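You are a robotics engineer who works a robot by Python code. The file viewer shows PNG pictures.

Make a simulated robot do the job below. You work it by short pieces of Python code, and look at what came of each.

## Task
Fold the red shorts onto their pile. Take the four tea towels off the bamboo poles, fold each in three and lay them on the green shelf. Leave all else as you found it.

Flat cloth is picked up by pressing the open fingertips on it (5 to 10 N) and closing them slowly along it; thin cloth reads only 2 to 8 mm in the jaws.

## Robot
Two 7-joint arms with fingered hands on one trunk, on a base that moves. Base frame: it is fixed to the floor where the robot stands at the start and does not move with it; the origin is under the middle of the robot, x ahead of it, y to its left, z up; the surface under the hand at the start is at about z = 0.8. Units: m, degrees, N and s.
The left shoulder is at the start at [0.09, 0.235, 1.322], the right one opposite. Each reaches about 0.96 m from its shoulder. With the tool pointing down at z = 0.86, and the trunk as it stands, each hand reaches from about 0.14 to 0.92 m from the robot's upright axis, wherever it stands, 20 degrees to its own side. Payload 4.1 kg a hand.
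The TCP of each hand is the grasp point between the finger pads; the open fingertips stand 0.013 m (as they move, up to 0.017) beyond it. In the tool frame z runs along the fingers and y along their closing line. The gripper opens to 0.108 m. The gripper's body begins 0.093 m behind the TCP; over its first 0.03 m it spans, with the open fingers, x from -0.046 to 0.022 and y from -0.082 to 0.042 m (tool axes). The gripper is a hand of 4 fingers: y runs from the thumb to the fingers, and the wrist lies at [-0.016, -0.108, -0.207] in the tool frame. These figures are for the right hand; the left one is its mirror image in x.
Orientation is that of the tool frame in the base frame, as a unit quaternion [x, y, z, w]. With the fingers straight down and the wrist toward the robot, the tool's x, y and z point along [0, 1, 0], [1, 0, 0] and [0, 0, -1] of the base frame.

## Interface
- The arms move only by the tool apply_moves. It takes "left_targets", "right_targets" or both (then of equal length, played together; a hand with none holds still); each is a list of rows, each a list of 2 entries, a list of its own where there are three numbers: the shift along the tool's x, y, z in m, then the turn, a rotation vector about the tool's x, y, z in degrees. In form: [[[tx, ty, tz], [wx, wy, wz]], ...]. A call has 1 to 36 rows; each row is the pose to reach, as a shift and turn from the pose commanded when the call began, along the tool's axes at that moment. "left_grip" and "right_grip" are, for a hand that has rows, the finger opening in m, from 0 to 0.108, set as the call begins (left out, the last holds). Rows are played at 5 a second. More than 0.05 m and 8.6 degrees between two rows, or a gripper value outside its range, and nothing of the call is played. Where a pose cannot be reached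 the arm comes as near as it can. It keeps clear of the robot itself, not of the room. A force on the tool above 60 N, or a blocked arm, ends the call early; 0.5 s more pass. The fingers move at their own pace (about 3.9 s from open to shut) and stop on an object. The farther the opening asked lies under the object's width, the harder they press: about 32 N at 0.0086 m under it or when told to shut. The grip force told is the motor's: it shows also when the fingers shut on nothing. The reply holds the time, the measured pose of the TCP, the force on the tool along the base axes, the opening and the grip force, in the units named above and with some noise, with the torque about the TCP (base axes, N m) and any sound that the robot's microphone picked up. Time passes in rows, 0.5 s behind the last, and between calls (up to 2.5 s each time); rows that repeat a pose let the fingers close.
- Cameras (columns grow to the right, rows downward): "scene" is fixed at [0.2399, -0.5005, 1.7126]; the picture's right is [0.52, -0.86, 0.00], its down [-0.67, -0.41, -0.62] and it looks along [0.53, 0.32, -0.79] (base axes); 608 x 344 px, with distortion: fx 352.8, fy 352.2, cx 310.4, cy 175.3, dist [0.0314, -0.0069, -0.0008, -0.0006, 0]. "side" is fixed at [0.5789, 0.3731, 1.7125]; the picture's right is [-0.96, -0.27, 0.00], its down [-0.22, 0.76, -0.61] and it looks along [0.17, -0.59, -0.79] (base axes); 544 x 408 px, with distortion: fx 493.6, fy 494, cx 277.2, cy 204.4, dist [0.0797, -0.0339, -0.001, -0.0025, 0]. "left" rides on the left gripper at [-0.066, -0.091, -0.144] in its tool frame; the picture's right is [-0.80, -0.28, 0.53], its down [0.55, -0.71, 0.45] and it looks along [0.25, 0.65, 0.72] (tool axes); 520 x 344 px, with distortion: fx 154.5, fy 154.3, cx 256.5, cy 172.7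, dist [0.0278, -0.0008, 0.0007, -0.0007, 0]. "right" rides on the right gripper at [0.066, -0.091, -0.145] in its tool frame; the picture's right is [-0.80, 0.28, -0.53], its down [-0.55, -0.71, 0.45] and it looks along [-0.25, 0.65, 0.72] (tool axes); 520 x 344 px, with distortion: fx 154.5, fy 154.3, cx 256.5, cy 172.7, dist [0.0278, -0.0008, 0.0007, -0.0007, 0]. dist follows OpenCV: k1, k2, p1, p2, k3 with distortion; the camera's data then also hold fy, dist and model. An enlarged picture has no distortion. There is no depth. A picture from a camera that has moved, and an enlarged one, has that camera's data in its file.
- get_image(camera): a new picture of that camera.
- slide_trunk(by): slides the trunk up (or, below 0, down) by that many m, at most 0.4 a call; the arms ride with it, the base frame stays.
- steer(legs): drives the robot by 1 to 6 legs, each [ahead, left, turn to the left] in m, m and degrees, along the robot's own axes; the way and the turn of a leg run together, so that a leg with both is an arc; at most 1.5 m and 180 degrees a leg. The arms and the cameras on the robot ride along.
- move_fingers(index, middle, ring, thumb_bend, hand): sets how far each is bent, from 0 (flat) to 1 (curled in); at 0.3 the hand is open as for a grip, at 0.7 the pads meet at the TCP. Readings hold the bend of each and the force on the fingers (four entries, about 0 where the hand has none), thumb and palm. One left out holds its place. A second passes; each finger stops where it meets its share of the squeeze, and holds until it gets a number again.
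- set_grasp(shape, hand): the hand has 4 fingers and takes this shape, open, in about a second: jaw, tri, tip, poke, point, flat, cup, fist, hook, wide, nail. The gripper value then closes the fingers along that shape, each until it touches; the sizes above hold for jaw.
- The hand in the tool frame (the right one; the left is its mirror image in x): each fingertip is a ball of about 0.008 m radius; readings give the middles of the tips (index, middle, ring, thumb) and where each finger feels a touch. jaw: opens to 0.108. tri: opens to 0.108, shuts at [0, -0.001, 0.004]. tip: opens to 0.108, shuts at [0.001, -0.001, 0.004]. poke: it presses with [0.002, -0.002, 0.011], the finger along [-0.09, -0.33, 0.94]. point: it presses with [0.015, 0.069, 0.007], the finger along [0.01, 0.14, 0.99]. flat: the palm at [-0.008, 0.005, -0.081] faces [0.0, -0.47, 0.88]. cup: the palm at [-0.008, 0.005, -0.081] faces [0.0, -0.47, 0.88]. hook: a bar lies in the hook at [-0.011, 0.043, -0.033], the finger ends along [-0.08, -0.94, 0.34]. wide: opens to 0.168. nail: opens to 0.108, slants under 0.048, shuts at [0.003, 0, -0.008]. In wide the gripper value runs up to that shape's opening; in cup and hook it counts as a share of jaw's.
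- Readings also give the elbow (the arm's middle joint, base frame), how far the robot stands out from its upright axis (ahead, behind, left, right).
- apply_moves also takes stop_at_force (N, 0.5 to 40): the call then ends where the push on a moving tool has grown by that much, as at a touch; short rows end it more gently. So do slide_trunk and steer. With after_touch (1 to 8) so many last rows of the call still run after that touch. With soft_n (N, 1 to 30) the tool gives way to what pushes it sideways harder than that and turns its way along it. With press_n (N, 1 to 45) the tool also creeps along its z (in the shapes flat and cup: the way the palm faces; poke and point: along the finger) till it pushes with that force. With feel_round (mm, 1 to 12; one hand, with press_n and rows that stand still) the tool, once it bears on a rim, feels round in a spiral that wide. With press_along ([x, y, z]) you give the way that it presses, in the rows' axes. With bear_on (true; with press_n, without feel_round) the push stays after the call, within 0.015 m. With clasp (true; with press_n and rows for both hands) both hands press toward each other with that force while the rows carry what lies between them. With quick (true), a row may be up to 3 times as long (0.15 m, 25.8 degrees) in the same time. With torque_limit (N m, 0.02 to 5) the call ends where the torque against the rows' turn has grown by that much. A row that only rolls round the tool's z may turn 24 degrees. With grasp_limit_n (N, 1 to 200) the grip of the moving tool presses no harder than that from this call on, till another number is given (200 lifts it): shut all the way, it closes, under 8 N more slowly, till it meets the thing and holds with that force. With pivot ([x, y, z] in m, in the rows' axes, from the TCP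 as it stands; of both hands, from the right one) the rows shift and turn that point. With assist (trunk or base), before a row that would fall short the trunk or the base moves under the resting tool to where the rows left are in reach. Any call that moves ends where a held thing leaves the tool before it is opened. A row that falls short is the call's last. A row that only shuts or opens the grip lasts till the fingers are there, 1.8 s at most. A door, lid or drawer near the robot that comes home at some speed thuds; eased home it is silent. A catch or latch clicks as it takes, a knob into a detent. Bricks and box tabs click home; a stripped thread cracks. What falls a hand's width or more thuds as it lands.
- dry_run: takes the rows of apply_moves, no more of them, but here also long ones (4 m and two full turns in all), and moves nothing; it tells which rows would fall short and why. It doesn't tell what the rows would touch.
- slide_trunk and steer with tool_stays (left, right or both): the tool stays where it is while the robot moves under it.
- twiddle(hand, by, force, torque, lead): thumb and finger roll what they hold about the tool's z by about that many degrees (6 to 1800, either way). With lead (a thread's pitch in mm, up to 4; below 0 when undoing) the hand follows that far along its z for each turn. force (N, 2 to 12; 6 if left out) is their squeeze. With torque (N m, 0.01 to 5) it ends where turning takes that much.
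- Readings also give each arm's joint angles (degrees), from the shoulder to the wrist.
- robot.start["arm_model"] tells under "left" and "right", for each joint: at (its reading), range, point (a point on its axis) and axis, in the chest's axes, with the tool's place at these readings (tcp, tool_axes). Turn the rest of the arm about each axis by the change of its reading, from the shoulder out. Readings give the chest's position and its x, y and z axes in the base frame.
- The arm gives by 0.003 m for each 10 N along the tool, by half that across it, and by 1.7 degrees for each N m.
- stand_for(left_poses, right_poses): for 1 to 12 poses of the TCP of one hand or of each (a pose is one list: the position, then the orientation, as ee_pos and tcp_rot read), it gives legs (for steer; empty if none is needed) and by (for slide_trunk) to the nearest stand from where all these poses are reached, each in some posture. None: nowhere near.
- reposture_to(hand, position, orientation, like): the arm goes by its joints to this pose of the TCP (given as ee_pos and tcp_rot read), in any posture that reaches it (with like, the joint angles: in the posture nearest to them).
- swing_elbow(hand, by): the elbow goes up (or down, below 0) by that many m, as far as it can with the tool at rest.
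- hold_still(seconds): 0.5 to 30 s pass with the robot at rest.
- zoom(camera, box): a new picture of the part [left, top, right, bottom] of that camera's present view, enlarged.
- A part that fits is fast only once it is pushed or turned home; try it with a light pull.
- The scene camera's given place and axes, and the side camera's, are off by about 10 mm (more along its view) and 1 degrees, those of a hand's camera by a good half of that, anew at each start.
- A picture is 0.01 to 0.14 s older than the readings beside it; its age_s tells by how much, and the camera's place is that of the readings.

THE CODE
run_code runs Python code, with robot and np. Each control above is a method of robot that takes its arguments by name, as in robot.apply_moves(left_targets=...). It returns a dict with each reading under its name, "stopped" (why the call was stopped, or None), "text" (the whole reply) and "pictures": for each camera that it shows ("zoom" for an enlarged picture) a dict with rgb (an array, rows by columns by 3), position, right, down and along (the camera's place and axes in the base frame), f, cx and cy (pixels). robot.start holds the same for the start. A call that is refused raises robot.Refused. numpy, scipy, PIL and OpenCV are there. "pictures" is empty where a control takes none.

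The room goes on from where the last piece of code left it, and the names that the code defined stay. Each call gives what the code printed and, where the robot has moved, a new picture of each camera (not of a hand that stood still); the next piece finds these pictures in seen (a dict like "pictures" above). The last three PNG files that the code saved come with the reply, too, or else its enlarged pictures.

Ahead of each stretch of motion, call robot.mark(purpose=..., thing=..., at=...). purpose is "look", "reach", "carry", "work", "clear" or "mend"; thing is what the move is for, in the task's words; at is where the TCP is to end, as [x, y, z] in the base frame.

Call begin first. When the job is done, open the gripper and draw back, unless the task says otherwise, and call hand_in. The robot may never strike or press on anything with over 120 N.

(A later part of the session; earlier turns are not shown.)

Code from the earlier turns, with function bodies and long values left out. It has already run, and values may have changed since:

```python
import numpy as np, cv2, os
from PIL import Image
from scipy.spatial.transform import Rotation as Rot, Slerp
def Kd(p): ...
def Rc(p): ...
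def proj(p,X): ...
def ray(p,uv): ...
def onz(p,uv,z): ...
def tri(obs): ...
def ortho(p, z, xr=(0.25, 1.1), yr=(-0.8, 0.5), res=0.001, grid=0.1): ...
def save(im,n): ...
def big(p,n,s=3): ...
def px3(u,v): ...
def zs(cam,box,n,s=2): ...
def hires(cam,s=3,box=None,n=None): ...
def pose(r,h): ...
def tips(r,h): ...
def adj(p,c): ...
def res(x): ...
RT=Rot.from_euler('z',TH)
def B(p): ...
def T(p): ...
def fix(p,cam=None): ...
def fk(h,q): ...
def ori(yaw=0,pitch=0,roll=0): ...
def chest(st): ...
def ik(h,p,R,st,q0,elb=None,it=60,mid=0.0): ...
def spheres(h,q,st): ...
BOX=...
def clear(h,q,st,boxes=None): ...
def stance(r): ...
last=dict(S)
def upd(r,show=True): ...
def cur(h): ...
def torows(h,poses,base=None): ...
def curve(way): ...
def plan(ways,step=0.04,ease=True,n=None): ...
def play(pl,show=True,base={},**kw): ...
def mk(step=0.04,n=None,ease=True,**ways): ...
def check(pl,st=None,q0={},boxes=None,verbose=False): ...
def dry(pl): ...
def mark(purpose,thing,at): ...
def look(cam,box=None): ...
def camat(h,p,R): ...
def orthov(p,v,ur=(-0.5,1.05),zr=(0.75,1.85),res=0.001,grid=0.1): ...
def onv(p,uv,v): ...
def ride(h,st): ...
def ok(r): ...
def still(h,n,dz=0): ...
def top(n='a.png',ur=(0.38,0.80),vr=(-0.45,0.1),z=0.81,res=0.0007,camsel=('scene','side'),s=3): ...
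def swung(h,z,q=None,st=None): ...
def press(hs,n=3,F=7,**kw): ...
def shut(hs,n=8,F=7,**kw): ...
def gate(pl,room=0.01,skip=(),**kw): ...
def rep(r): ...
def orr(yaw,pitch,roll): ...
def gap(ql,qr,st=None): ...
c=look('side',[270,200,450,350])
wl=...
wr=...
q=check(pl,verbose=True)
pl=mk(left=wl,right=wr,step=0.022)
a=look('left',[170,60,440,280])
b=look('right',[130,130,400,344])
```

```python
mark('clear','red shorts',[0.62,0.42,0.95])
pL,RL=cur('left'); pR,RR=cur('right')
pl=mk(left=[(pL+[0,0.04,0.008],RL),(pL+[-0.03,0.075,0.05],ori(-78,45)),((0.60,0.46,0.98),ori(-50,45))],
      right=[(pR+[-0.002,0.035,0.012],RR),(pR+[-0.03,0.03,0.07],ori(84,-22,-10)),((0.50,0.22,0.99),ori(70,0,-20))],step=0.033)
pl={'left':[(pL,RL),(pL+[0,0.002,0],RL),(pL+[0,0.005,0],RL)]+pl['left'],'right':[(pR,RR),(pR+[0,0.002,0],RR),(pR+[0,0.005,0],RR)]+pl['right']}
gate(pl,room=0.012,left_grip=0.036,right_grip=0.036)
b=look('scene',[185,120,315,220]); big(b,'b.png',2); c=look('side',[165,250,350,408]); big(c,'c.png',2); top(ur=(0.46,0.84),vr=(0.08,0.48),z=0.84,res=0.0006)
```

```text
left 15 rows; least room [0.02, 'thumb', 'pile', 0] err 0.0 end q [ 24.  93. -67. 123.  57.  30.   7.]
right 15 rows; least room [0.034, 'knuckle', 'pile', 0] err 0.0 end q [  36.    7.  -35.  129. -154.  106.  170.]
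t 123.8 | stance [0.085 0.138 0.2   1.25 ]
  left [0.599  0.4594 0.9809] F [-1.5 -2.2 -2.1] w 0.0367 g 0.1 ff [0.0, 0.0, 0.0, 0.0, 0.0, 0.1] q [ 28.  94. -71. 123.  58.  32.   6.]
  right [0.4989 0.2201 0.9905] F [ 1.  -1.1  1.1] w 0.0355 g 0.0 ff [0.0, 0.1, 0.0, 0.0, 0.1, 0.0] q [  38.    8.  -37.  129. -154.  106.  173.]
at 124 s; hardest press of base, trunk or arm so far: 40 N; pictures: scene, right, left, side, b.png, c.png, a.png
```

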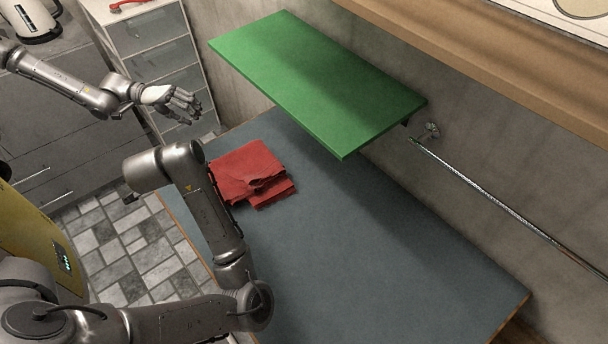

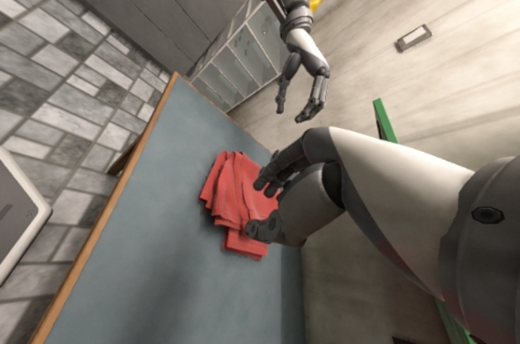

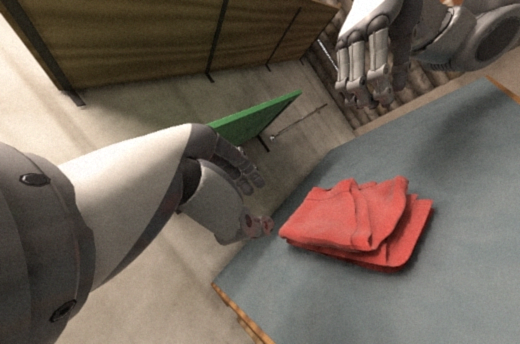

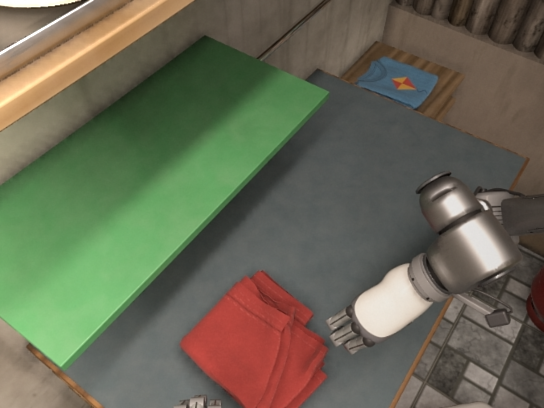

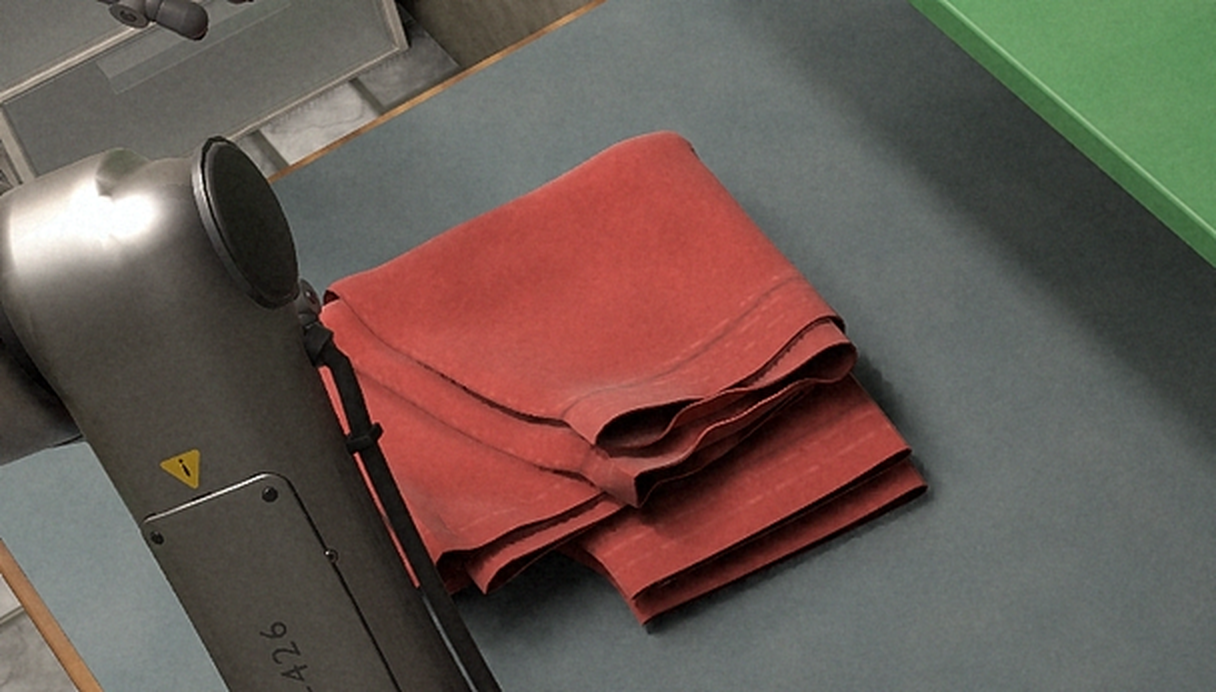

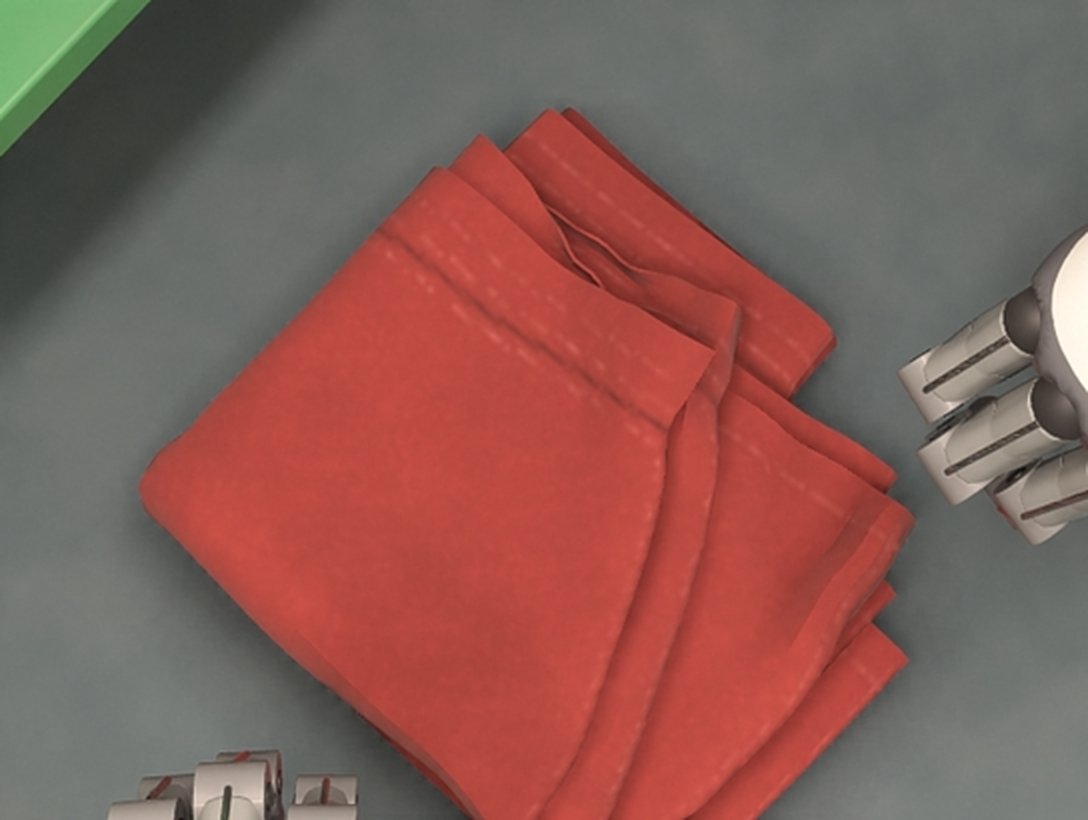

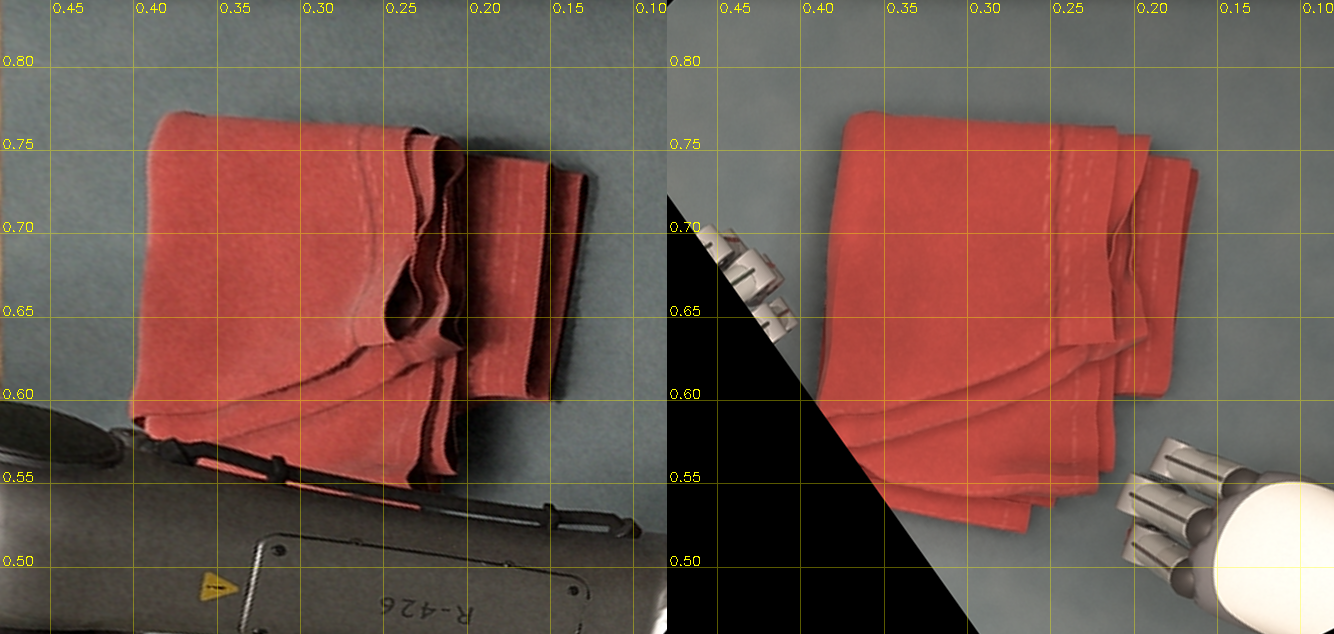

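```python
BOX['pile']=([.52,.15,.8],[.78,.40,.86])
def side(h,head=0,inw=60,down=0,tilt=0):
    """hand upright like a handshake, fingertips turned inward by inw, then swung down about the cross axis; head = facing direction"""
    m=1 if h=='right' else -1; a=np.radians(inw)
    z=np.array([np.cos(a),m*np.sin(a),0]); y=np.array([np.sin(a),-m*np.cos(a),0]); R=Rot.from_matrix(np.array([np.cross(y,z),y,z]).T)
    return Rot.from_euler('z',head,degrees=True)*Rot.from_euler('y',down,degrees=True)*Rot.from_euler('x',-m*tilt,degrees=True)*R
def rob(st,p): c,Rch=chest(st); q=Rch.apply([p[0],p[1],0]); return np.array([c[0]+q[0],c[1]+q[1],p[2]])
st=stance(last)
RDY={}
for h,m in(('right',-1),('left',1)):
    for q0 in ([0,20,0,110,90,-30,-60],[0,20,0,110,-90,30,90]):
        q,ep,er=ik(h,rob(st,(0.46,0.19*m,1.14)),side(h,0,60,0,10),st,q0,elb=0.97,it=200); print(h,np.round(q),round(ep,3),spheres(h,q,st)[3][0]-[st[0],st[1],0])
        RDY.setdefault(h,q)
def sim(name,st,q,ways,boxes=None):
    W={}
    for h,w in ways.items():
        c,Rch=chest(st); t,Rm,_,_=fk(h,q[h]); W[h]=[(c+Rch.apply(t),Rch*Rot.from_matrix(Rm))]+w
    print('--',name); out=dict(q); out.update(check(plan(W,0.04),st,q,boxes)); return out
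bx=[k for k in BOX if k!='tow1']
sP=(0.07,0.04,-85,1.25); sF=(0.09,0.03,0,1.25); vc=-0.08
q=sim('grasp',sP,RDY,{'left':[((0.41,-0.585,1.16),side('left',-90,60,0,10))],'right':[((0.17,-0.585,1.16),side('right',-90,60,0,10))]},bx)
q=sim('pull',sP,q,{h:[(rob(sP,(0.42,0.12*m,1.22)),side(h,-85,60,30,10))] for h,m in(('right',-1),('left',1))},bx)
q=sim('lay',sF,q,{h:[((0.45,vc+0.12*m,1.14),side(h,0,60,35,10)),((0.6,vc+0.12*m,0.98),side(h,0,60,55,5)),((0.745,vc+0.12*m,0.83),side(h,0,60,80,0))] for h,m in(('right',-1),('left',1))})
q=sim('to hem',sF,q,{h:[((0.735,vc+0.17*m,0.85),side(h,0,60,80,0)),((0.60,vc+0.15*m,0.90),ori(0,0,25*m)),((0.45,vc+0.11*m,0.815),ori(0,3))] for h,m in(('right',-1),('left',1))})
q=sim('fold',sF,q,{h:[((0.6,vc+0.11*m,0.93),ori(0,-5)),((0.735,vc+0.11*m,0.82),ori(0,-10))] for h,m in(('right',-1),('left',1))})
q=sim('up',sF,q,{h:[((0.6,vc+0.11*m,0.95),ori(0,20)),((0.58,vc+0.1+0.11*m,1.25),ori(0,50)),((0.75,0.14+0.11*m,1.345),ori(0,60)),((0.94,0.14+0.11*m,1.34),ori(0,60)),((0.80,0.14+0.11*m,1.19),ori(0,50))] for h,m in(('right',-1),('left',1))})
```

```text
right [-12.  44. -17. 142.  -2. -41. 120.] 0.113 [ 0.0227 -0.4972  0.9723]
right [  -2.   21.   26.  141. -121.   61.  170.] 0.056 [ 0.0846 -0.387   0.8981]
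left [-11.  45. -18. 142.  -3. -42. 121.] 0.113 [0.0244 0.5041 0.9723]
left [  -1.   21.   26.  141. -122.   61.  170.] 0.056 [0.0857 0.3918 0.8972]
-- grasp
left 10 rows; least room (np.float64(0.025), 'knuckle', 'pole1', 9) err 0.0 end q [ 14.  62. -19. 120.  25. -19. 120.]
right 10 rows; least room (np.float64(0.025), 'knuckle', 'pole1', 9) err 0.002 end q [ 30.   9. -40. 119. -23. -63. 122.]
-- pull
right 9 rows; least room (np.float64(0.022), 'knuckle', 'pole1', 0) err 0.209 end q [  26.   35.   -9.  142.   43. -113.  141.]
left 9 rows; least room (np.float64(-0.02), 'elbow', 'shelf', 4) err 0.302 end q [-22.  99.  27. 142.  40. -55. 170.]
-- lay
right 25 rows; least room (np.float64(-0.001), 'knuckle', 'table', 24) err 0.239 end q [ 26.  20.  -4.  89.  44. -97. 105.]
left 25 rows; least room (np.float64(-0.002), 'palm', 'pile', 24) err 0.586 end q [ 31. -14.   3.  83.   9. -99. 102.]
-- to hem
right 24 rows; least room (np.float64(0.007), 'knuckle', 'table', 0) err 0.0 end q [ -2.  53. -59. 141. -16. -78.  74.]
left 24 rows; least room (np.float64(-0.033), 'knuckle', 'pile', 1) err 0.014 end q [ -7.   3. -61. 122. -37. -91.  48.]
-- fold
right 11 rows; least room (np.float64(0.014), 'elbow', 'tow1', 0) err 0.029 end q [ 33.  38. -44. 100.  30. -78.  51.]
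left 11 rows; least room (np.float64(0.041), 'knuckle', 'table', 10) err 0.0 end q [ 32.  -8. -25.  80.  -7. -88.  35.]
-- up
right 31 rows; least room (np.float64(0.029), 'thumb', 'shelf', 30) err 0.074 end q [ 38. -18. -17. 104. -40. -62.  23.]
left 31 rows; least room (np.float64(0.029), 'thumb', 'shelf', 30) err 0.033 end q [ 38. -13.  11. 121. -11. -67.  -9.]
at 124 s; hardest press of base, trunk or arm so far: 40 N; pictures: none, as the robot has not moved
```

```python
HM=(('right',-1),('left',1))
def cycle(cz,vc=-0.08,sP=(0.0,0.03,-65),towel=(0.41,0.17,-0.585,1.16),dn=65):
    st=stance(last)[:3]+(cz,); sP=sP+(cz,); sF=(0.0,0.03,0,cz); R={}
    for h,m in HM:
        q,ep,er=ik(h,rob(st,(0.52,0.17*m,1.10)),side(h,0,60,0,10),st,[0,40,-10,130,0,-30,120],elb=cz-0.27,it=200); R[h]=q; print(h,np.round(q),round(ep,3),spheres(h,q,st)[3][0]-[st[0],st[1],0],clear(h,q,st))
    uL,uR,v,z=towel
    q=sim('grasp',sP,R,{'left':[((uL+0.05,v+0.1,z),side('left',-90,60,0,10)),((uL,v,z),side('left',-90,60,0,10))],'right':[((uR-0.05,v+0.1,z),side('right',-90,60,0,10)),((uR,v,z),side('right',-90,60,0,10))]},bx)
    q=sim('pull',sP,q,{h:[(rob(sP,(0.52,0.12*m,z-0.06)),side(h,sP[2],60,0,10)),(rob(sP,(0.41,0.12*m,0.99)),side(h,sP[2],60,0,10))] for h,m in HM},bx)
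    q=sim('lay',sF,q,{h:[((0.52,vc*0.5+0.12*m,0.98),side(h,0,60,20,10)),((0.63,vc+0.12*m,0.92),side(h,0,60,45,8)),((0.745,vc+0.12*m,0.84),side(h,0,60,dn,5))] for h,m in HM})
    q=sim('to hem',sF,q,{h:[((0.735,vc+0.16*m,0.87),side(h,0,60,dn,5)),((0.60,vc+0.15*m,0.92),ori(0,0,25*m)),((0.45,vc+0.11*m,0.815),ori(0,3))] for h,m in HM})
    q=sim('fold',sF,q,{h:[((0.6,vc+0.11*m,0.93),ori(0,-5)),((0.735,vc+0.11*m,0.82),ori(0,-10))] for h,m in HM})
    q=sim('up',sF,q,{h:[((0.62,vc+0.11*m,0.95),ori(0,20)),((0.60,vc+0.1+0.11*m,1.25),ori(0,50)),((0.75,0.14+0.11*m,1.345),ori(0,60)),((0.94,0.14+0.11*m,1.34),ori(0,60)),((0.80,0.14+0.11*m,1.19),ori(0,50))] for h,m in HM})
    return R
RDY=cycle(1.25); print('======'); RDY2=cycle(1.31)
```

```text
right [ -0.  47. -28. 139. -16. -37. 136.] 0.0 [ 0.0956 -0.5074  0.98  ] (np.float64(0.114), 'knuckle', 'shelf')
left [  1.  48. -29. 139. -16. -37. 136.] 0.0 [0.0969 0.5134 0.98  ] (np.float64(0.107), 'knuckle', 'shelf')
-- grasp
left 9 rows; least room (np.float64(0.025), 'knuckle', 'pole1', 8) err 0.0 end q [ 50.  57. -56.  99.  19.  -0. 135.]
right 9 rows; least room (np.float64(0.025), 'knuckle', 'pole1', 8) err 0.046 end q [ 27.  23. -39. 127. -31. -77. 134.]
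-- pull
right 11 rows; least room (np.float64(0.026), 'knuckle', 'pole1', 0) err 0.0 end q [-24.  30. -33. 134. -43. -18. 135.]
left 11 rows; least room (np.float64(0.026), 'elbow', 'pile', 6) err 0.0 end q [-23.  31. -34. 134. -46. -19. 138.]
-- lay
right 12 rows; least room (np.float64(-0.029), 'elbow', 'tow1', 5) err 0.0 end q [ 51.  51. -66.  80.  80. -42. 114.]
left 12 rows; least room (np.float64(-0.001), 'palm', 'pile', 11) err 0.0 end q [ 45.  21. -45.  77.  46. -63. 127.]
-- to hem
right 24 rows; least room (np.float64(-0.005), 'elbow', 'tow1', 23) err 0.0 end q [ 44.  65. -99. 133.  -5. -72. 108.]
left 24 rows; least room (np.float64(-0.018), 'knuckle', 'pile', 1) err 0.0 end q [ 50.  28. -96. 123.   6. -98. 109.]
-- fold
right 11 rows; least room (np.float64(-0.006), 'elbow', 'tow1', 0) err 0.0 end q [ 68.  46. -94.  82.  54. -46.  71.]
left 11 rows; least room (np.float64(0.041), 'knuckle', 'table', 10) err 0.0 end q [ 66.  19. -79.  68.  45. -64.  72.]
-- up
right 30 rows; least room (np.float64(-0.005), 'elbow', 'pole1', 6) err 0.005 end q [ 82.  36. -84.  95.  -3. -75. 102.]
left 30 rows; least room (np.float64(0.029), 'thumb', 'shelf', 29) err 0.0 end q [ 65.  60. -69. 104.  -9. -57.  96.]
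======
right [ -3.  48. -32. 129. -34. -27. 151.] 0.0 [ 0.0751 -0.5087  1.04  ] (np.float64(0.114), 'knuckle', 'shelf')
left [ -2.  48. -33. 130. -34. -27. 152.] 0.0 [0.0763 0.5149 1.04  ] (np.float64(0.107), 'knuckle', 'shelf')
-- grasp
left 9 rows; least room (np.float64(0.025), 'knuckle', 'pole1', 8) err 0.0 end q [ 43.  50. -52.  89. -11.   8. 156.]
right 9 rows; least room (np.float64(0.025), 'knuckle', 'pole1', 8) err 0.0 end q [ 21.  25. -42. 122. -38. -69. 141.]
-- pull
right 11 rows; least room (np.float64(0.026), 'knuckle', 'pole1', 0) err 0.0 end q [-28.  22. -26. 122. -60.  -2. 149.]
left 11 rows; least room (np.float64(0.031), 'knuckle', 'pole1', 0) err 0.0 end q [-28.  23. -24. 121. -78.  -1. 169.]
-- lay
right 12 rows; least room (np.float64(-0.026), 'elbow', 'tow1', 5) err 0.0 end q [ 66.  47. -99.  71. 105. -21. 105.]
left 12 rows; least room (np.float64(-0.001), 'palm', 'pile', 11) err 0.0 end q [ 49.  24. -62.  70.  53. -47. 131.]
-- to hem
right 24 rows; least room (np.float64(0.022), 'knuckle', 'table', 0) err 0.0 end q [  67.   54. -134.  123.  -12.  -68.  138.]
left 24 rows; least room (np.float64(-0.018), 'knuckle', 'pile', 1) err 0.0 end q [  56.   26. -108.  115.    7.  -89.  121.]
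-- fold
right 11 rows; least room (np.float64(0.041), 'knuckle', 'table', 10) err 0.0 end q [  85.   33. -140.   74.   51.  -16.  105.]
left 11 rows; least room (np.float64(0.041), 'knuckle', 'table', 10) err 0.0 end q [ 69.  16. -94.  60.  51. -52.  78.]
-- up
right 30 rows; least room (np.float64(0.029), 'thumb', 'shelf', 29) err 0.0 end q [  93.   35. -108.   94.    0.  -75.  125.]
left 30 rows; least room (np.float64(0.029), 'thumb', 'shelf', 29) err 0.0 end q [ 74.  61. -92. 101. -17. -57. 117.]
at 124 s; hardest press of base, trunk or arm so far: 40 N; pictures: none, as the robot has not moved
```

```python
BOX['pile']=([.52,.20,.8],[.78,.40,.862]); BOX['pile2']=([.60,.15,.8],[.76,.21,.826])
bx=[k for k in BOX if k!='tow1']
def cycle(cz,vc=-0.09,sP=(-0.03,0.06,-65),sF=(0.07,0.18,-12),towel=(0.41,0.17,-0.585,1.16),dn=50,tl=25):
    st=stance(last)[:3]+(cz,); sP=sP+(cz,); sF=sF+(cz,); R={}
    for h,m in HM:
        q,ep,er=ik(h,rob(st,(0.53,0.17*m,1.12)),side(h,0,60,0,15),st,[0,40,-10,130,0,-30,120],elb=cz-0.24,it=200); R[h]=q; print(h,np.round(q),round(ep,3),spheres(h,q,st)[3][0]-[st[0],st[1],0],clear(h,q,st))
    uL,uR,v,z=towel
    q=sim('grasp',sP,R,{'left':[((uL+0.05,v+0.1,z),side('left',-90,60,0,15)),((uL,v,z),side('left',-90,60,0,15))],'right':[((uR-0.05,v+0.1,z),side('right',-90,60,0,15)),((uR,v,z),side('right',-90,60,0,15))]},bx)
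    q=sim('pull',sP,q,{h:[(rob(sP,(0.54,0.12*m,z-0.06)),side(h,sP[2],60,0,15)),(rob(sP,(0.43,0.12*m-0.06,0.99)),side(h,sP[2]+8,60,0,tl))] for h,m in HM},bx)
    q=sim('lay',sF,q,{h:[((0.53,vc+0.03+0.12*m,0.97),side(h,0,60,15,tl)),((0.63,vc+0.12*m,0.91),side(h,0,60,35,tl)),((0.745,vc+0.12*m,0.84),side(h,0,60,dn,tl))] for h,m in HM})
    q=sim('to hem',sF,q,{h:[((0.735,vc+0.15*m,0.87),side(h,0,60,dn,tl)),((0.60,vc+0.14*m,0.92),ori(0,0,20*m)),((0.45,vc+0.11*m,0.815),ori(0,3))] for h,m in HM})
    q=sim('fold',sF,q,{h:[((0.6,vc+0.11*m,0.93),ori(0,-5)),((0.735,vc+0.11*m,0.82),ori(0,-10))] for h,m in HM})
    q=sim('up',sF,q,{h:[((0.62,vc+0.11*m,0.95),ori(0,20)),((0.62,vc+0.03+0.11*m,1.25),ori(0,50)),((0.77,0.1+0.11*m,1.345),ori(0,60)),((0.94,0.14+0.11*m,1.34),ori(0,60)),((0.80,0.14+0.11*m,1.19),ori(0,50))] for h,m in HM})
    return R
RDY=cycle(1.25); print('======'); RDY2=cycle(1.30)
```

```text
right [  6.  52. -30. 141. -12. -43. 135.] 0.0 [ 0.1296 -0.5294  1.01  ] (np.float64(0.102), 'knuckle', 'shelf')
left [  7.  53. -31. 141. -13. -43. 135.] 0.0 [0.1308 0.535  1.01  ] (np.float64(0.094), 'knuckle', 'shelf')
-- grasp
left 10 rows; least room (np.float64(0.019), 'knuckle', 'pole1', 9) err 0.0 end q [ 58.  58. -65.  90.  24.   5. 131.]
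right 10 rows; least room (np.float64(0.019), 'knuckle', 'pole1', 9) err 0.021 end q [ 35.  27. -43. 121. -26. -79. 136.]
-- pull
right 12 rows; least room (np.float64(0.02), 'knuckle', 'pole1', 0) err 0.0 end q [-18.  52. -29. 134. -35. -17. 136.]
left 12 rows; least room (np.float64(0.025), 'knuckle', 'pole1', 0) err 0.0 end q [ -6.  30. -56. 135. -53. -56. 129.]
-- lay
right 11 rows; least room (np.float64(0.022), 'knuckle', 'table', 10) err 0.0 end q [  82.   46. -140.   69.   41.   21.  157.]
left 11 rows; least room (np.float64(0.022), 'knuckle', 'table', 10) err 0.0 end q [ 29.   7. -32.  89.  12. -74. 112.]
-- to hem
right 20 rows; least room (np.float64(0.038), 'knuckle', 'table', 0) err 0.059 end q [  73.   73. -138.  125.  -25.  -47.  130.]
left 20 rows; least room (np.float64(0.026), 'knuckle', 'pile2', 0) err 0.009 end q [  59.   11. -102.  117.   21. -111.  133.]
-- fold
right 11 rows; least room (np.float64(0.042), 'knuckle', 'table', 10) err 0.003 end q [  93.   38. -145.   80.   46.   -7.  101.]
left 11 rows; least room (np.float64(0.041), 'knuckle', 'table', 10) err 0.0 end q [ 66.  20. -84.  79.  42. -74.  94.]
-- up
right 30 rows; least room (np.float64(0.029), 'thumb', 'shelf', 29) err 0.0 end q [  92.   45. -100.  108.   -5.  -68.  117.]
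left 30 rows; least room (np.float64(0.029), 'thumb', 'shelf', 29) err 0.007 end q [ 112.   60. -133.  126.    2.  -85.  138.]
======
right [  3.  53. -35. 134. -26. -35. 146.] 0.0 [ 0.1114 -0.5326  1.06  ] (np.float64(0.102), 'knuckle', 'shelf')
left [  4.  54. -36. 134. -26. -35. 146.] 0.0 [0.1126 0.5383 1.06  ] (np.float64(0.094), 'knuckle', 'shelf')
-- grasp
left 10 rows; least room (np.float64(0.019), 'knuckle', 'pole1', 9) err 0.0 end q [ 50.  52. -58.  82.  -1.  11. 148.]
right 10 rows; least room (np.float64(0.019), 'knuckle', 'pole1', 9) err 0.0 end q [ 30.  26. -44. 117. -32. -73. 140.]
-- pull
right 12 rows; least room (np.float64(0.02), 'knuckle', 'pole1', 0) err 0.0 end q [-20.  46. -27. 125. -48.  -8. 144.]
left 12 rows; least room (np.float64(0.025), 'knuckle', 'pole1', 0) err 0.0 end q [ -5.  33. -58. 127. -61. -52. 142.]
-- lay
right 11 rows; least room (np.float64(0.022), 'knuckle', 'table', 10) err 0.0 end q [  71.   44. -127.   57.   20.   23.  170.]
left 11 rows; least room (np.float64(0.022), 'knuckle', 'table', 10) err 0.0 end q [ 30.  11. -40.  83.  15. -64. 118.]
-- to hem
right 20 rows; least room (np.float64(0.038), 'knuckle', 'table', 0) err 0.046 end q [  68.   67. -137.  117.  -29.  -48.  136.]
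left 20 rows; least room (np.float64(0.026), 'knuckle', 'pile2', 0) err 0.008 end q [  47.   11.  -99.  109.    8. -108.  123.]
-- fold
right 11 rows; least room (np.float64(0.044), 'knuckle', 'table', 10) err 0.009 end q [  86.   35. -145.   72.   34.   -4.  113.]
left 11 rows; least room (np.float64(0.041), 'knuckle', 'table', 10) err 0.0 end q [ 59.  15. -79.  71.  35. -72.  89.]
-- up
right 30 rows; least room (np.float64(0.029), 'thumb', 'shelf', 29) err 0.0 end q [  87.   43. -101.  106.  -11.  -69.  119.]
left 30 rows; least room (np.float64(0.026), 'fore', 'upshelf', 23) err 0.036 end q [ 113.   53. -143.  124.    1.  -87.  149.]
at 124 s; hardest press of base, trunk or arm so far: 40 N; pictures: none, as the robot has not moved
```

```python
st=stance(last)
pr=rob(st,(0.46,-0.18,1.0)); Rr=side('right',0,60,0,15)
q,ep,er=ik('right',pr,Rr,st,[0,40,-10,130,0,-30,120],elb=1.04,it=200); print(np.round(q),ep,spheres('right',q,st)[3][0])
def repost(h,p,R,q):
    return ok(upd(robot.reposture_to(hand=h,position=[float(x) for x in B(p)],orientation=[float(x) for x in (RT*R).as_quat()],like=[float(x) for x in q])))
mark('reach','tea towels',pr)
try: repost('right',pr,Rr,q)
except robot.Refused as e: print('refused',e)
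pl=mk(left=[(rob(st,(0.46,0.18,1.0)),side('left',0,60,0,15))],step=0.045); ql=check(pl,verbose=True); print(spheres('left',ql['left'],st)[3][0])
```

```text
[ -9.  58. -38. 129. -60. -28. 170.] 0.003916192561052541 [ 0.1274 -0.413   1.0325]
t 127.0 | stance [0.084 0.137 0.2   1.25 ]
  left [0.5987 0.4591 0.981 ] F [-1.6 -1.2  0.6] w 0.0367 g 0.1 ff [0.0, 0.0, 0.0, 0.1, 0.0, 0.0] q [ 28.  94. -72. 123.  57.  32.   7.]
  right [ 0.5461 -0.04    1.0003] F [ 0.   2.  -1.3] w 0.0355 g 0.1 ff [0.0, 0.1, 0.0, 0.0, 0.0, 0.1] q [-10.  56. -36. 130. -58. -27. 172.]
left 0 [0.596 0.452 0.982] [ 27.  93. -70. 124.  62.  31.   6.] 0.0 (np.float64(0.137), 'knuckle', 'shelf', 0)
left 1 [0.591 0.44  0.984] [ 25.  92. -69. 127.  70.  31.   4.] 0.0 (np.float64(0.139), 'knuckle', 'shelf', 1)
left 2 [0.587 0.428 0.985] [ 24.  92. -67. 130.  78.  31.   2.] 0.0 (np.float64(0.134), 'thumb', 'pile', 2)
left 3 [0.582 0.417 0.987] [ 23.  91. -66. 132.  87.  32.   0.] 0.0 (np.float64(0.128), 'thumb', 'pile', 3)
left 4 [0.578 0.405 0.988] [ 23.  90. -65. 134.  95.  33.  -2.] 0.0 (np.float64(0.123), 'thumb', 'pile', 4)
left 5 [0.573 0.393 0.99 ] [ 23.  89. -65. 136. 103.  35.  -3.] 0.0 (np.float64(0.119), 'thumb', 'pile', 5)
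left 6 [0.568 0.381 0.992] [ 23.  88. -65. 139. 110.  37.  -5.] 0.0 (np.float64(0.118), 'thumb', 'pile', 6)
left 7 [0.564 0.369 0.993] [ 23.  86. -65. 141. 116.  40.  -5.] 0.0 (np.float64(0.118), 'thumb', 'pile', 7)
left 8 [0.559 0.357 0.995] [ 23.  85. -65. 142. 123.  43.  -6.] 0.004 (np.float64(0.117), 'palm', 'pile', 8)
left 9 [0.555 0.346 0.997] [ 23.  83. -63. 142. 128.  46.  -6.] 0.022 (np.float64(0.108), 'palm', 'pile', 9)
left 10 [0.55  0.334 0.998] [ 21.  80. -61. 142. 134.  49.  -6.] 0.038 (np.float64(0.098), 'palm', 'pile', 10)
left 11 [0.546 0.325 0.999] [ 18.  78. -57. 142. 139.  50.  -7.] 0.049 (np.float64(0.091), 'palm', 'pile', 11)
left 12 [0.545 0.32  1.   ] [ 15.  76. -53. 142. 142.  50.  -9.] 0.053 (np.float64(0.086), 'palm', 'pile', 12)
left 13 rows; least room (np.float64(0.086), 'palm', 'pile', 12) err 0.053 end q [ 15.  76. -53. 142. 142.  50.  -9.]
[0.2301 0.7426 1.147 ]
at 127 s; hardest press of base, trunk or arm so far: 40 N; pictures: scene, right, side
```

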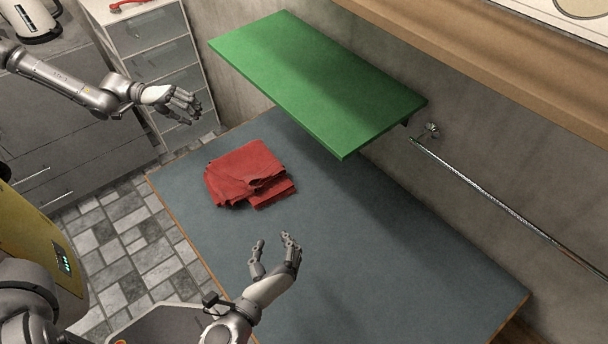

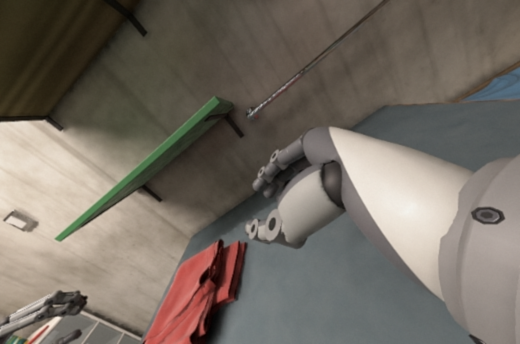

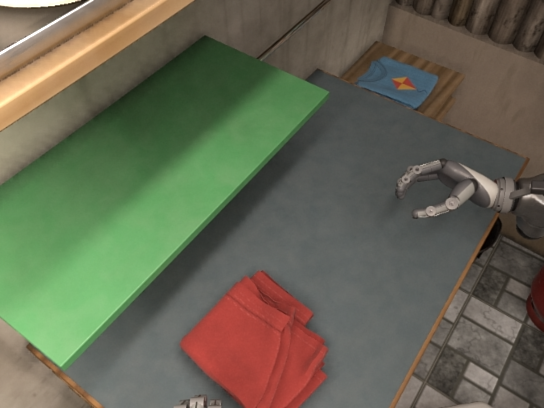

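```python
st=stance(last)
pl_=rob(st,(0.49,0.19,1.04)); Rl=side('left',0,60,0,15)
q,ep,er=ik('left',pl_,Rl,st,[0,40,-10,130,0,-30,120],elb=1.06,it=200); print(np.round(q),ep)
q0=np.array(last['left_joint angles']); c,Rch=chest(st)
cl=[clear('left',q0+(q-q0)*s,st) for s in np.linspace(0,1,11)]; print(min(cl))
assert min(cl)[0]>0.04
mark('reach','tea towels',pl_)
repost('left',pl_,Rl,q)
def legs(st,targets):
    out=[]; u,v,h=st[:3]
    for U,V,H in targets:
        d=np.array([U-u,V-v,0.]); th=np.radians(H-h); k=1 if abs(th)<1e-3 else (th/2)/np.sin(th/2)
        e=Rot.from_euler('z',-(h+H)/2,degrees=True).apply(d)*k; out.append([float(e[0]),float(e[1]),float(H-h)]); u,v,h=U,V,H
    return out
def drive(targets,room=0.02,skip=(),**kw):
    st=stance(last); bx=[k for k in BOX if k not in skip]; worst=(9,); a=np.array(st[:3])
    for t in targets:
        for s in np.linspace(0,1,12)[1:]:
            p=tuple(a+(np.array(t)-a)*s)+(st[3],)
            for h in('left','right'): worst=min(worst,clear(h,last[h+'_joint angles'],p,bx)+(h,))
        a=np.array(t)
    print('drive: least room',worst)
    if worst[0]<room: raise RuntimeError('too close')
    return ok(upd(robot.steer(legs=legs(st,targets),**kw)))
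mark('reach','brown tea towel',[0.30,-0.35,1.02])
drive([(0.01,0.12,-15),(-0.02,0.06,-68)])
L4=fix(hires('left',3,n='a.png')); R4_=fix(hires('right',3,n='b.png'))
```

```text
[ -2.  63. -39. 132. -48. -32. 170.] 0.0007791598824942292
(np.float64(0.088), 'thumb', 'pile')
t 130.7 | stance [0.084 0.136 0.2   1.249]
  left [0.5732 0.328  1.0403] F [-3.1  0.3 -1. ] w 0.0367 g 0.0 ff [0.0, 0.0, 0.0, 0.0, 0.1, 0.0] q [ -2.  63. -38. 132. -47. -31. 169.]
  right [ 0.5461 -0.0401  1.0008] F [ 0.2  2.3 -2.3] w 0.0355 g 0.1 ff [0.0, 0.1, 0.0, 0.1, 0.0, 0.0] q [-10.  56. -37. 130. -58. -28. 171.]
drive: least room (np.float64(0.093), 'elbow', 'tow1', 'right')
t 134.5 | stance [ -0.022   0.059 -68.4     1.249]
  left [ 0.3338 -0.3291  1.0401] F [-1.3  2.3  0. ] w 0.0367 g 0.1 ff [0.0, 0.0, 0.1, 0.1, 0.0, 0.0] q [ -3.  62. -38. 132. -47. -31. 170.]
  right [-0.0205 -0.4363  1.0004] F [ 1.4  0.7 -1.9] w 0.0355 g 0.1 ff [0.1, 0.0, 0.1, 0.1, 0.1, 0.0] q [-10.  56. -36. 130. -58. -28. 172.]
at 134 s; hardest press of base, trunk or arm so far: 40 N; pictures: scene, right, left, side, a.png, b.png
```

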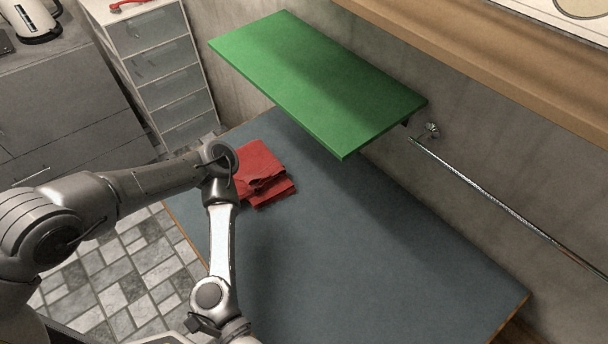

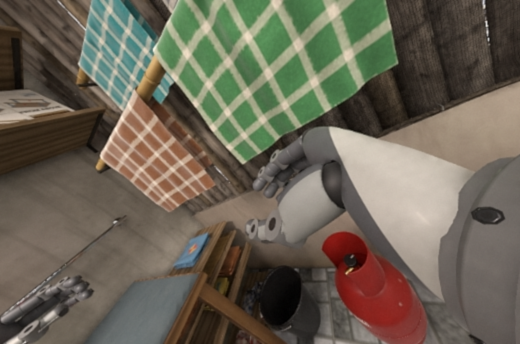

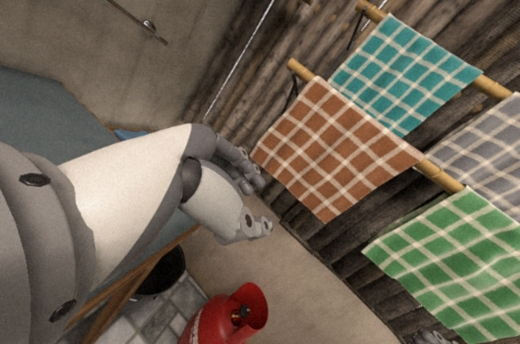

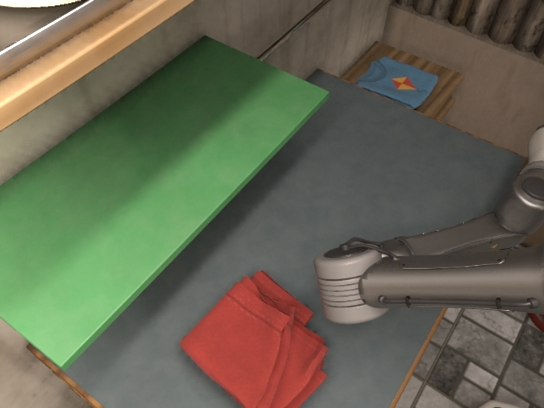

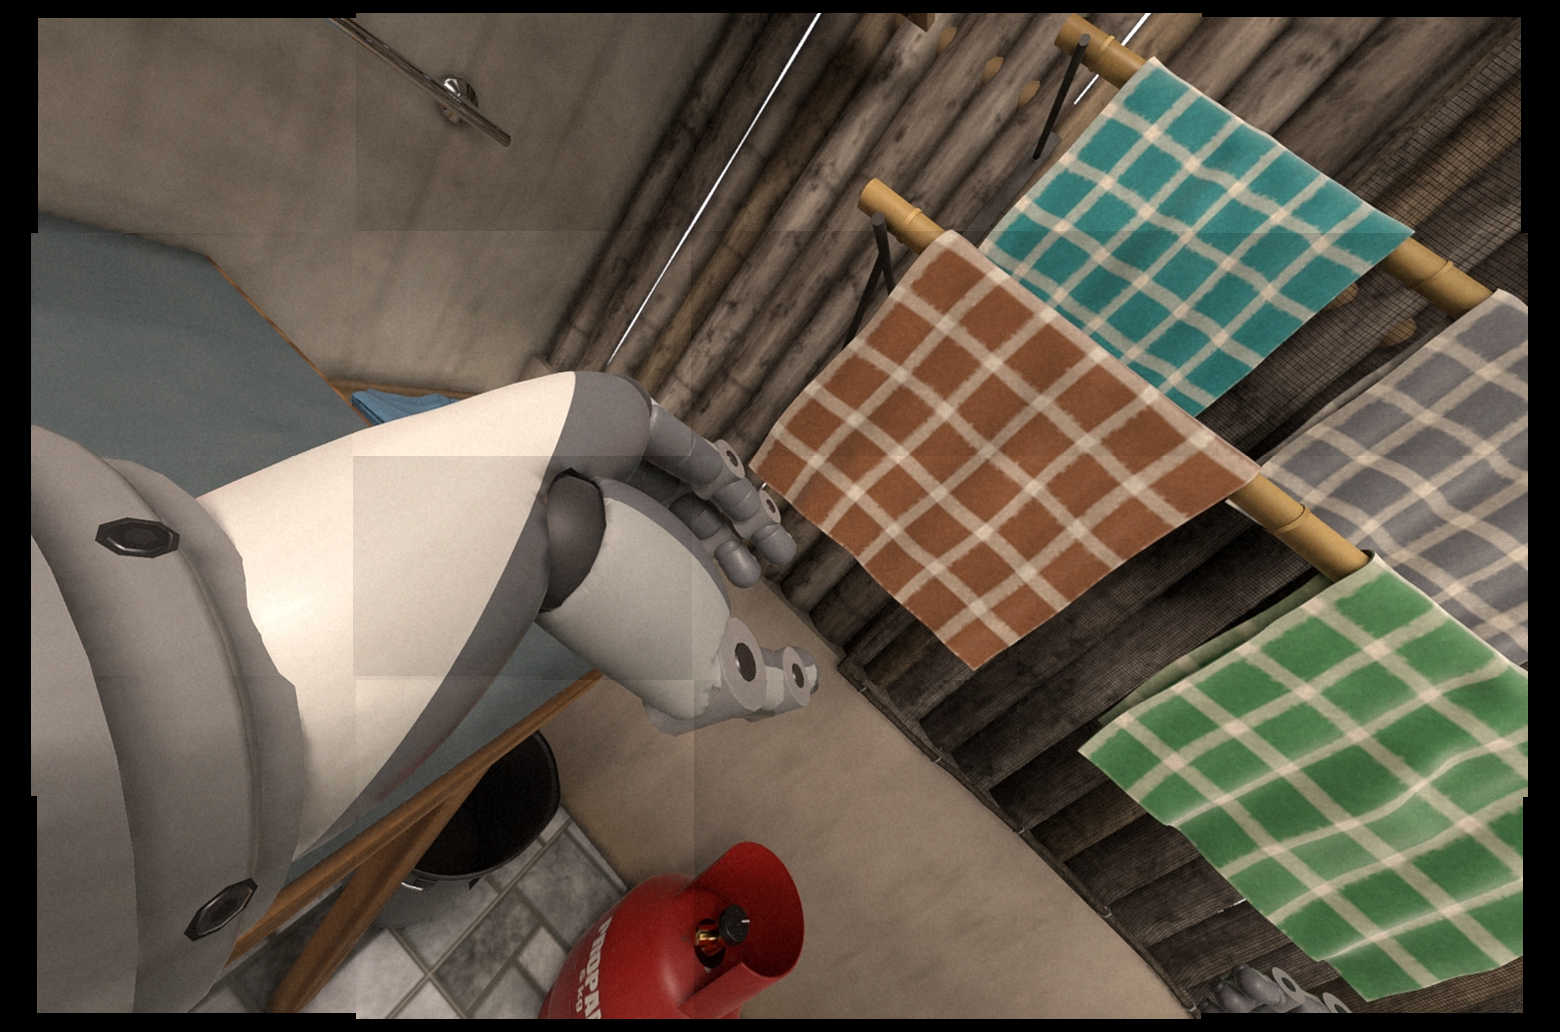

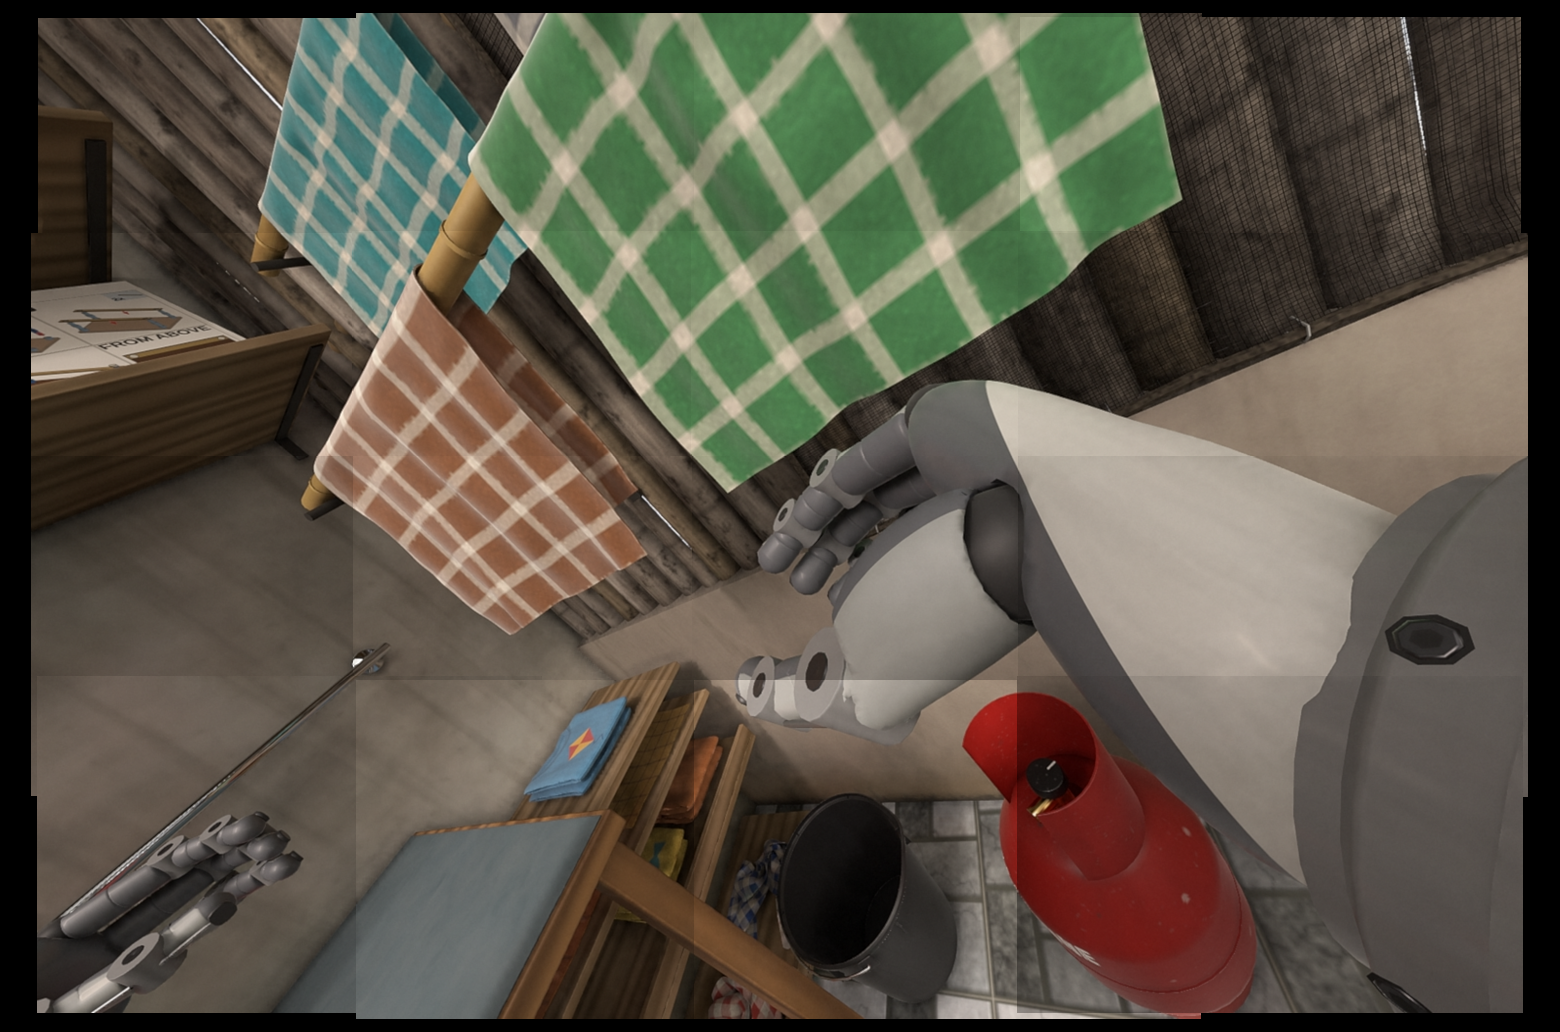

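```python
a=look('right',[0,82,90,142]); save(np.array(Image.fromarray(a['rgb']).resize((1300,867),Image.LANCZOS)),'a.png')
bR=look('right',[80,75,260,220]); big(bR,'b.png',2.5)
bL=look('left',[235,50,465,235]); big(bL,'c.png',2.5)
```

```text
at 134 s; hardest press of base, trunk or arm so far: 40 N; pictures: a.png, b.png, c.png
```

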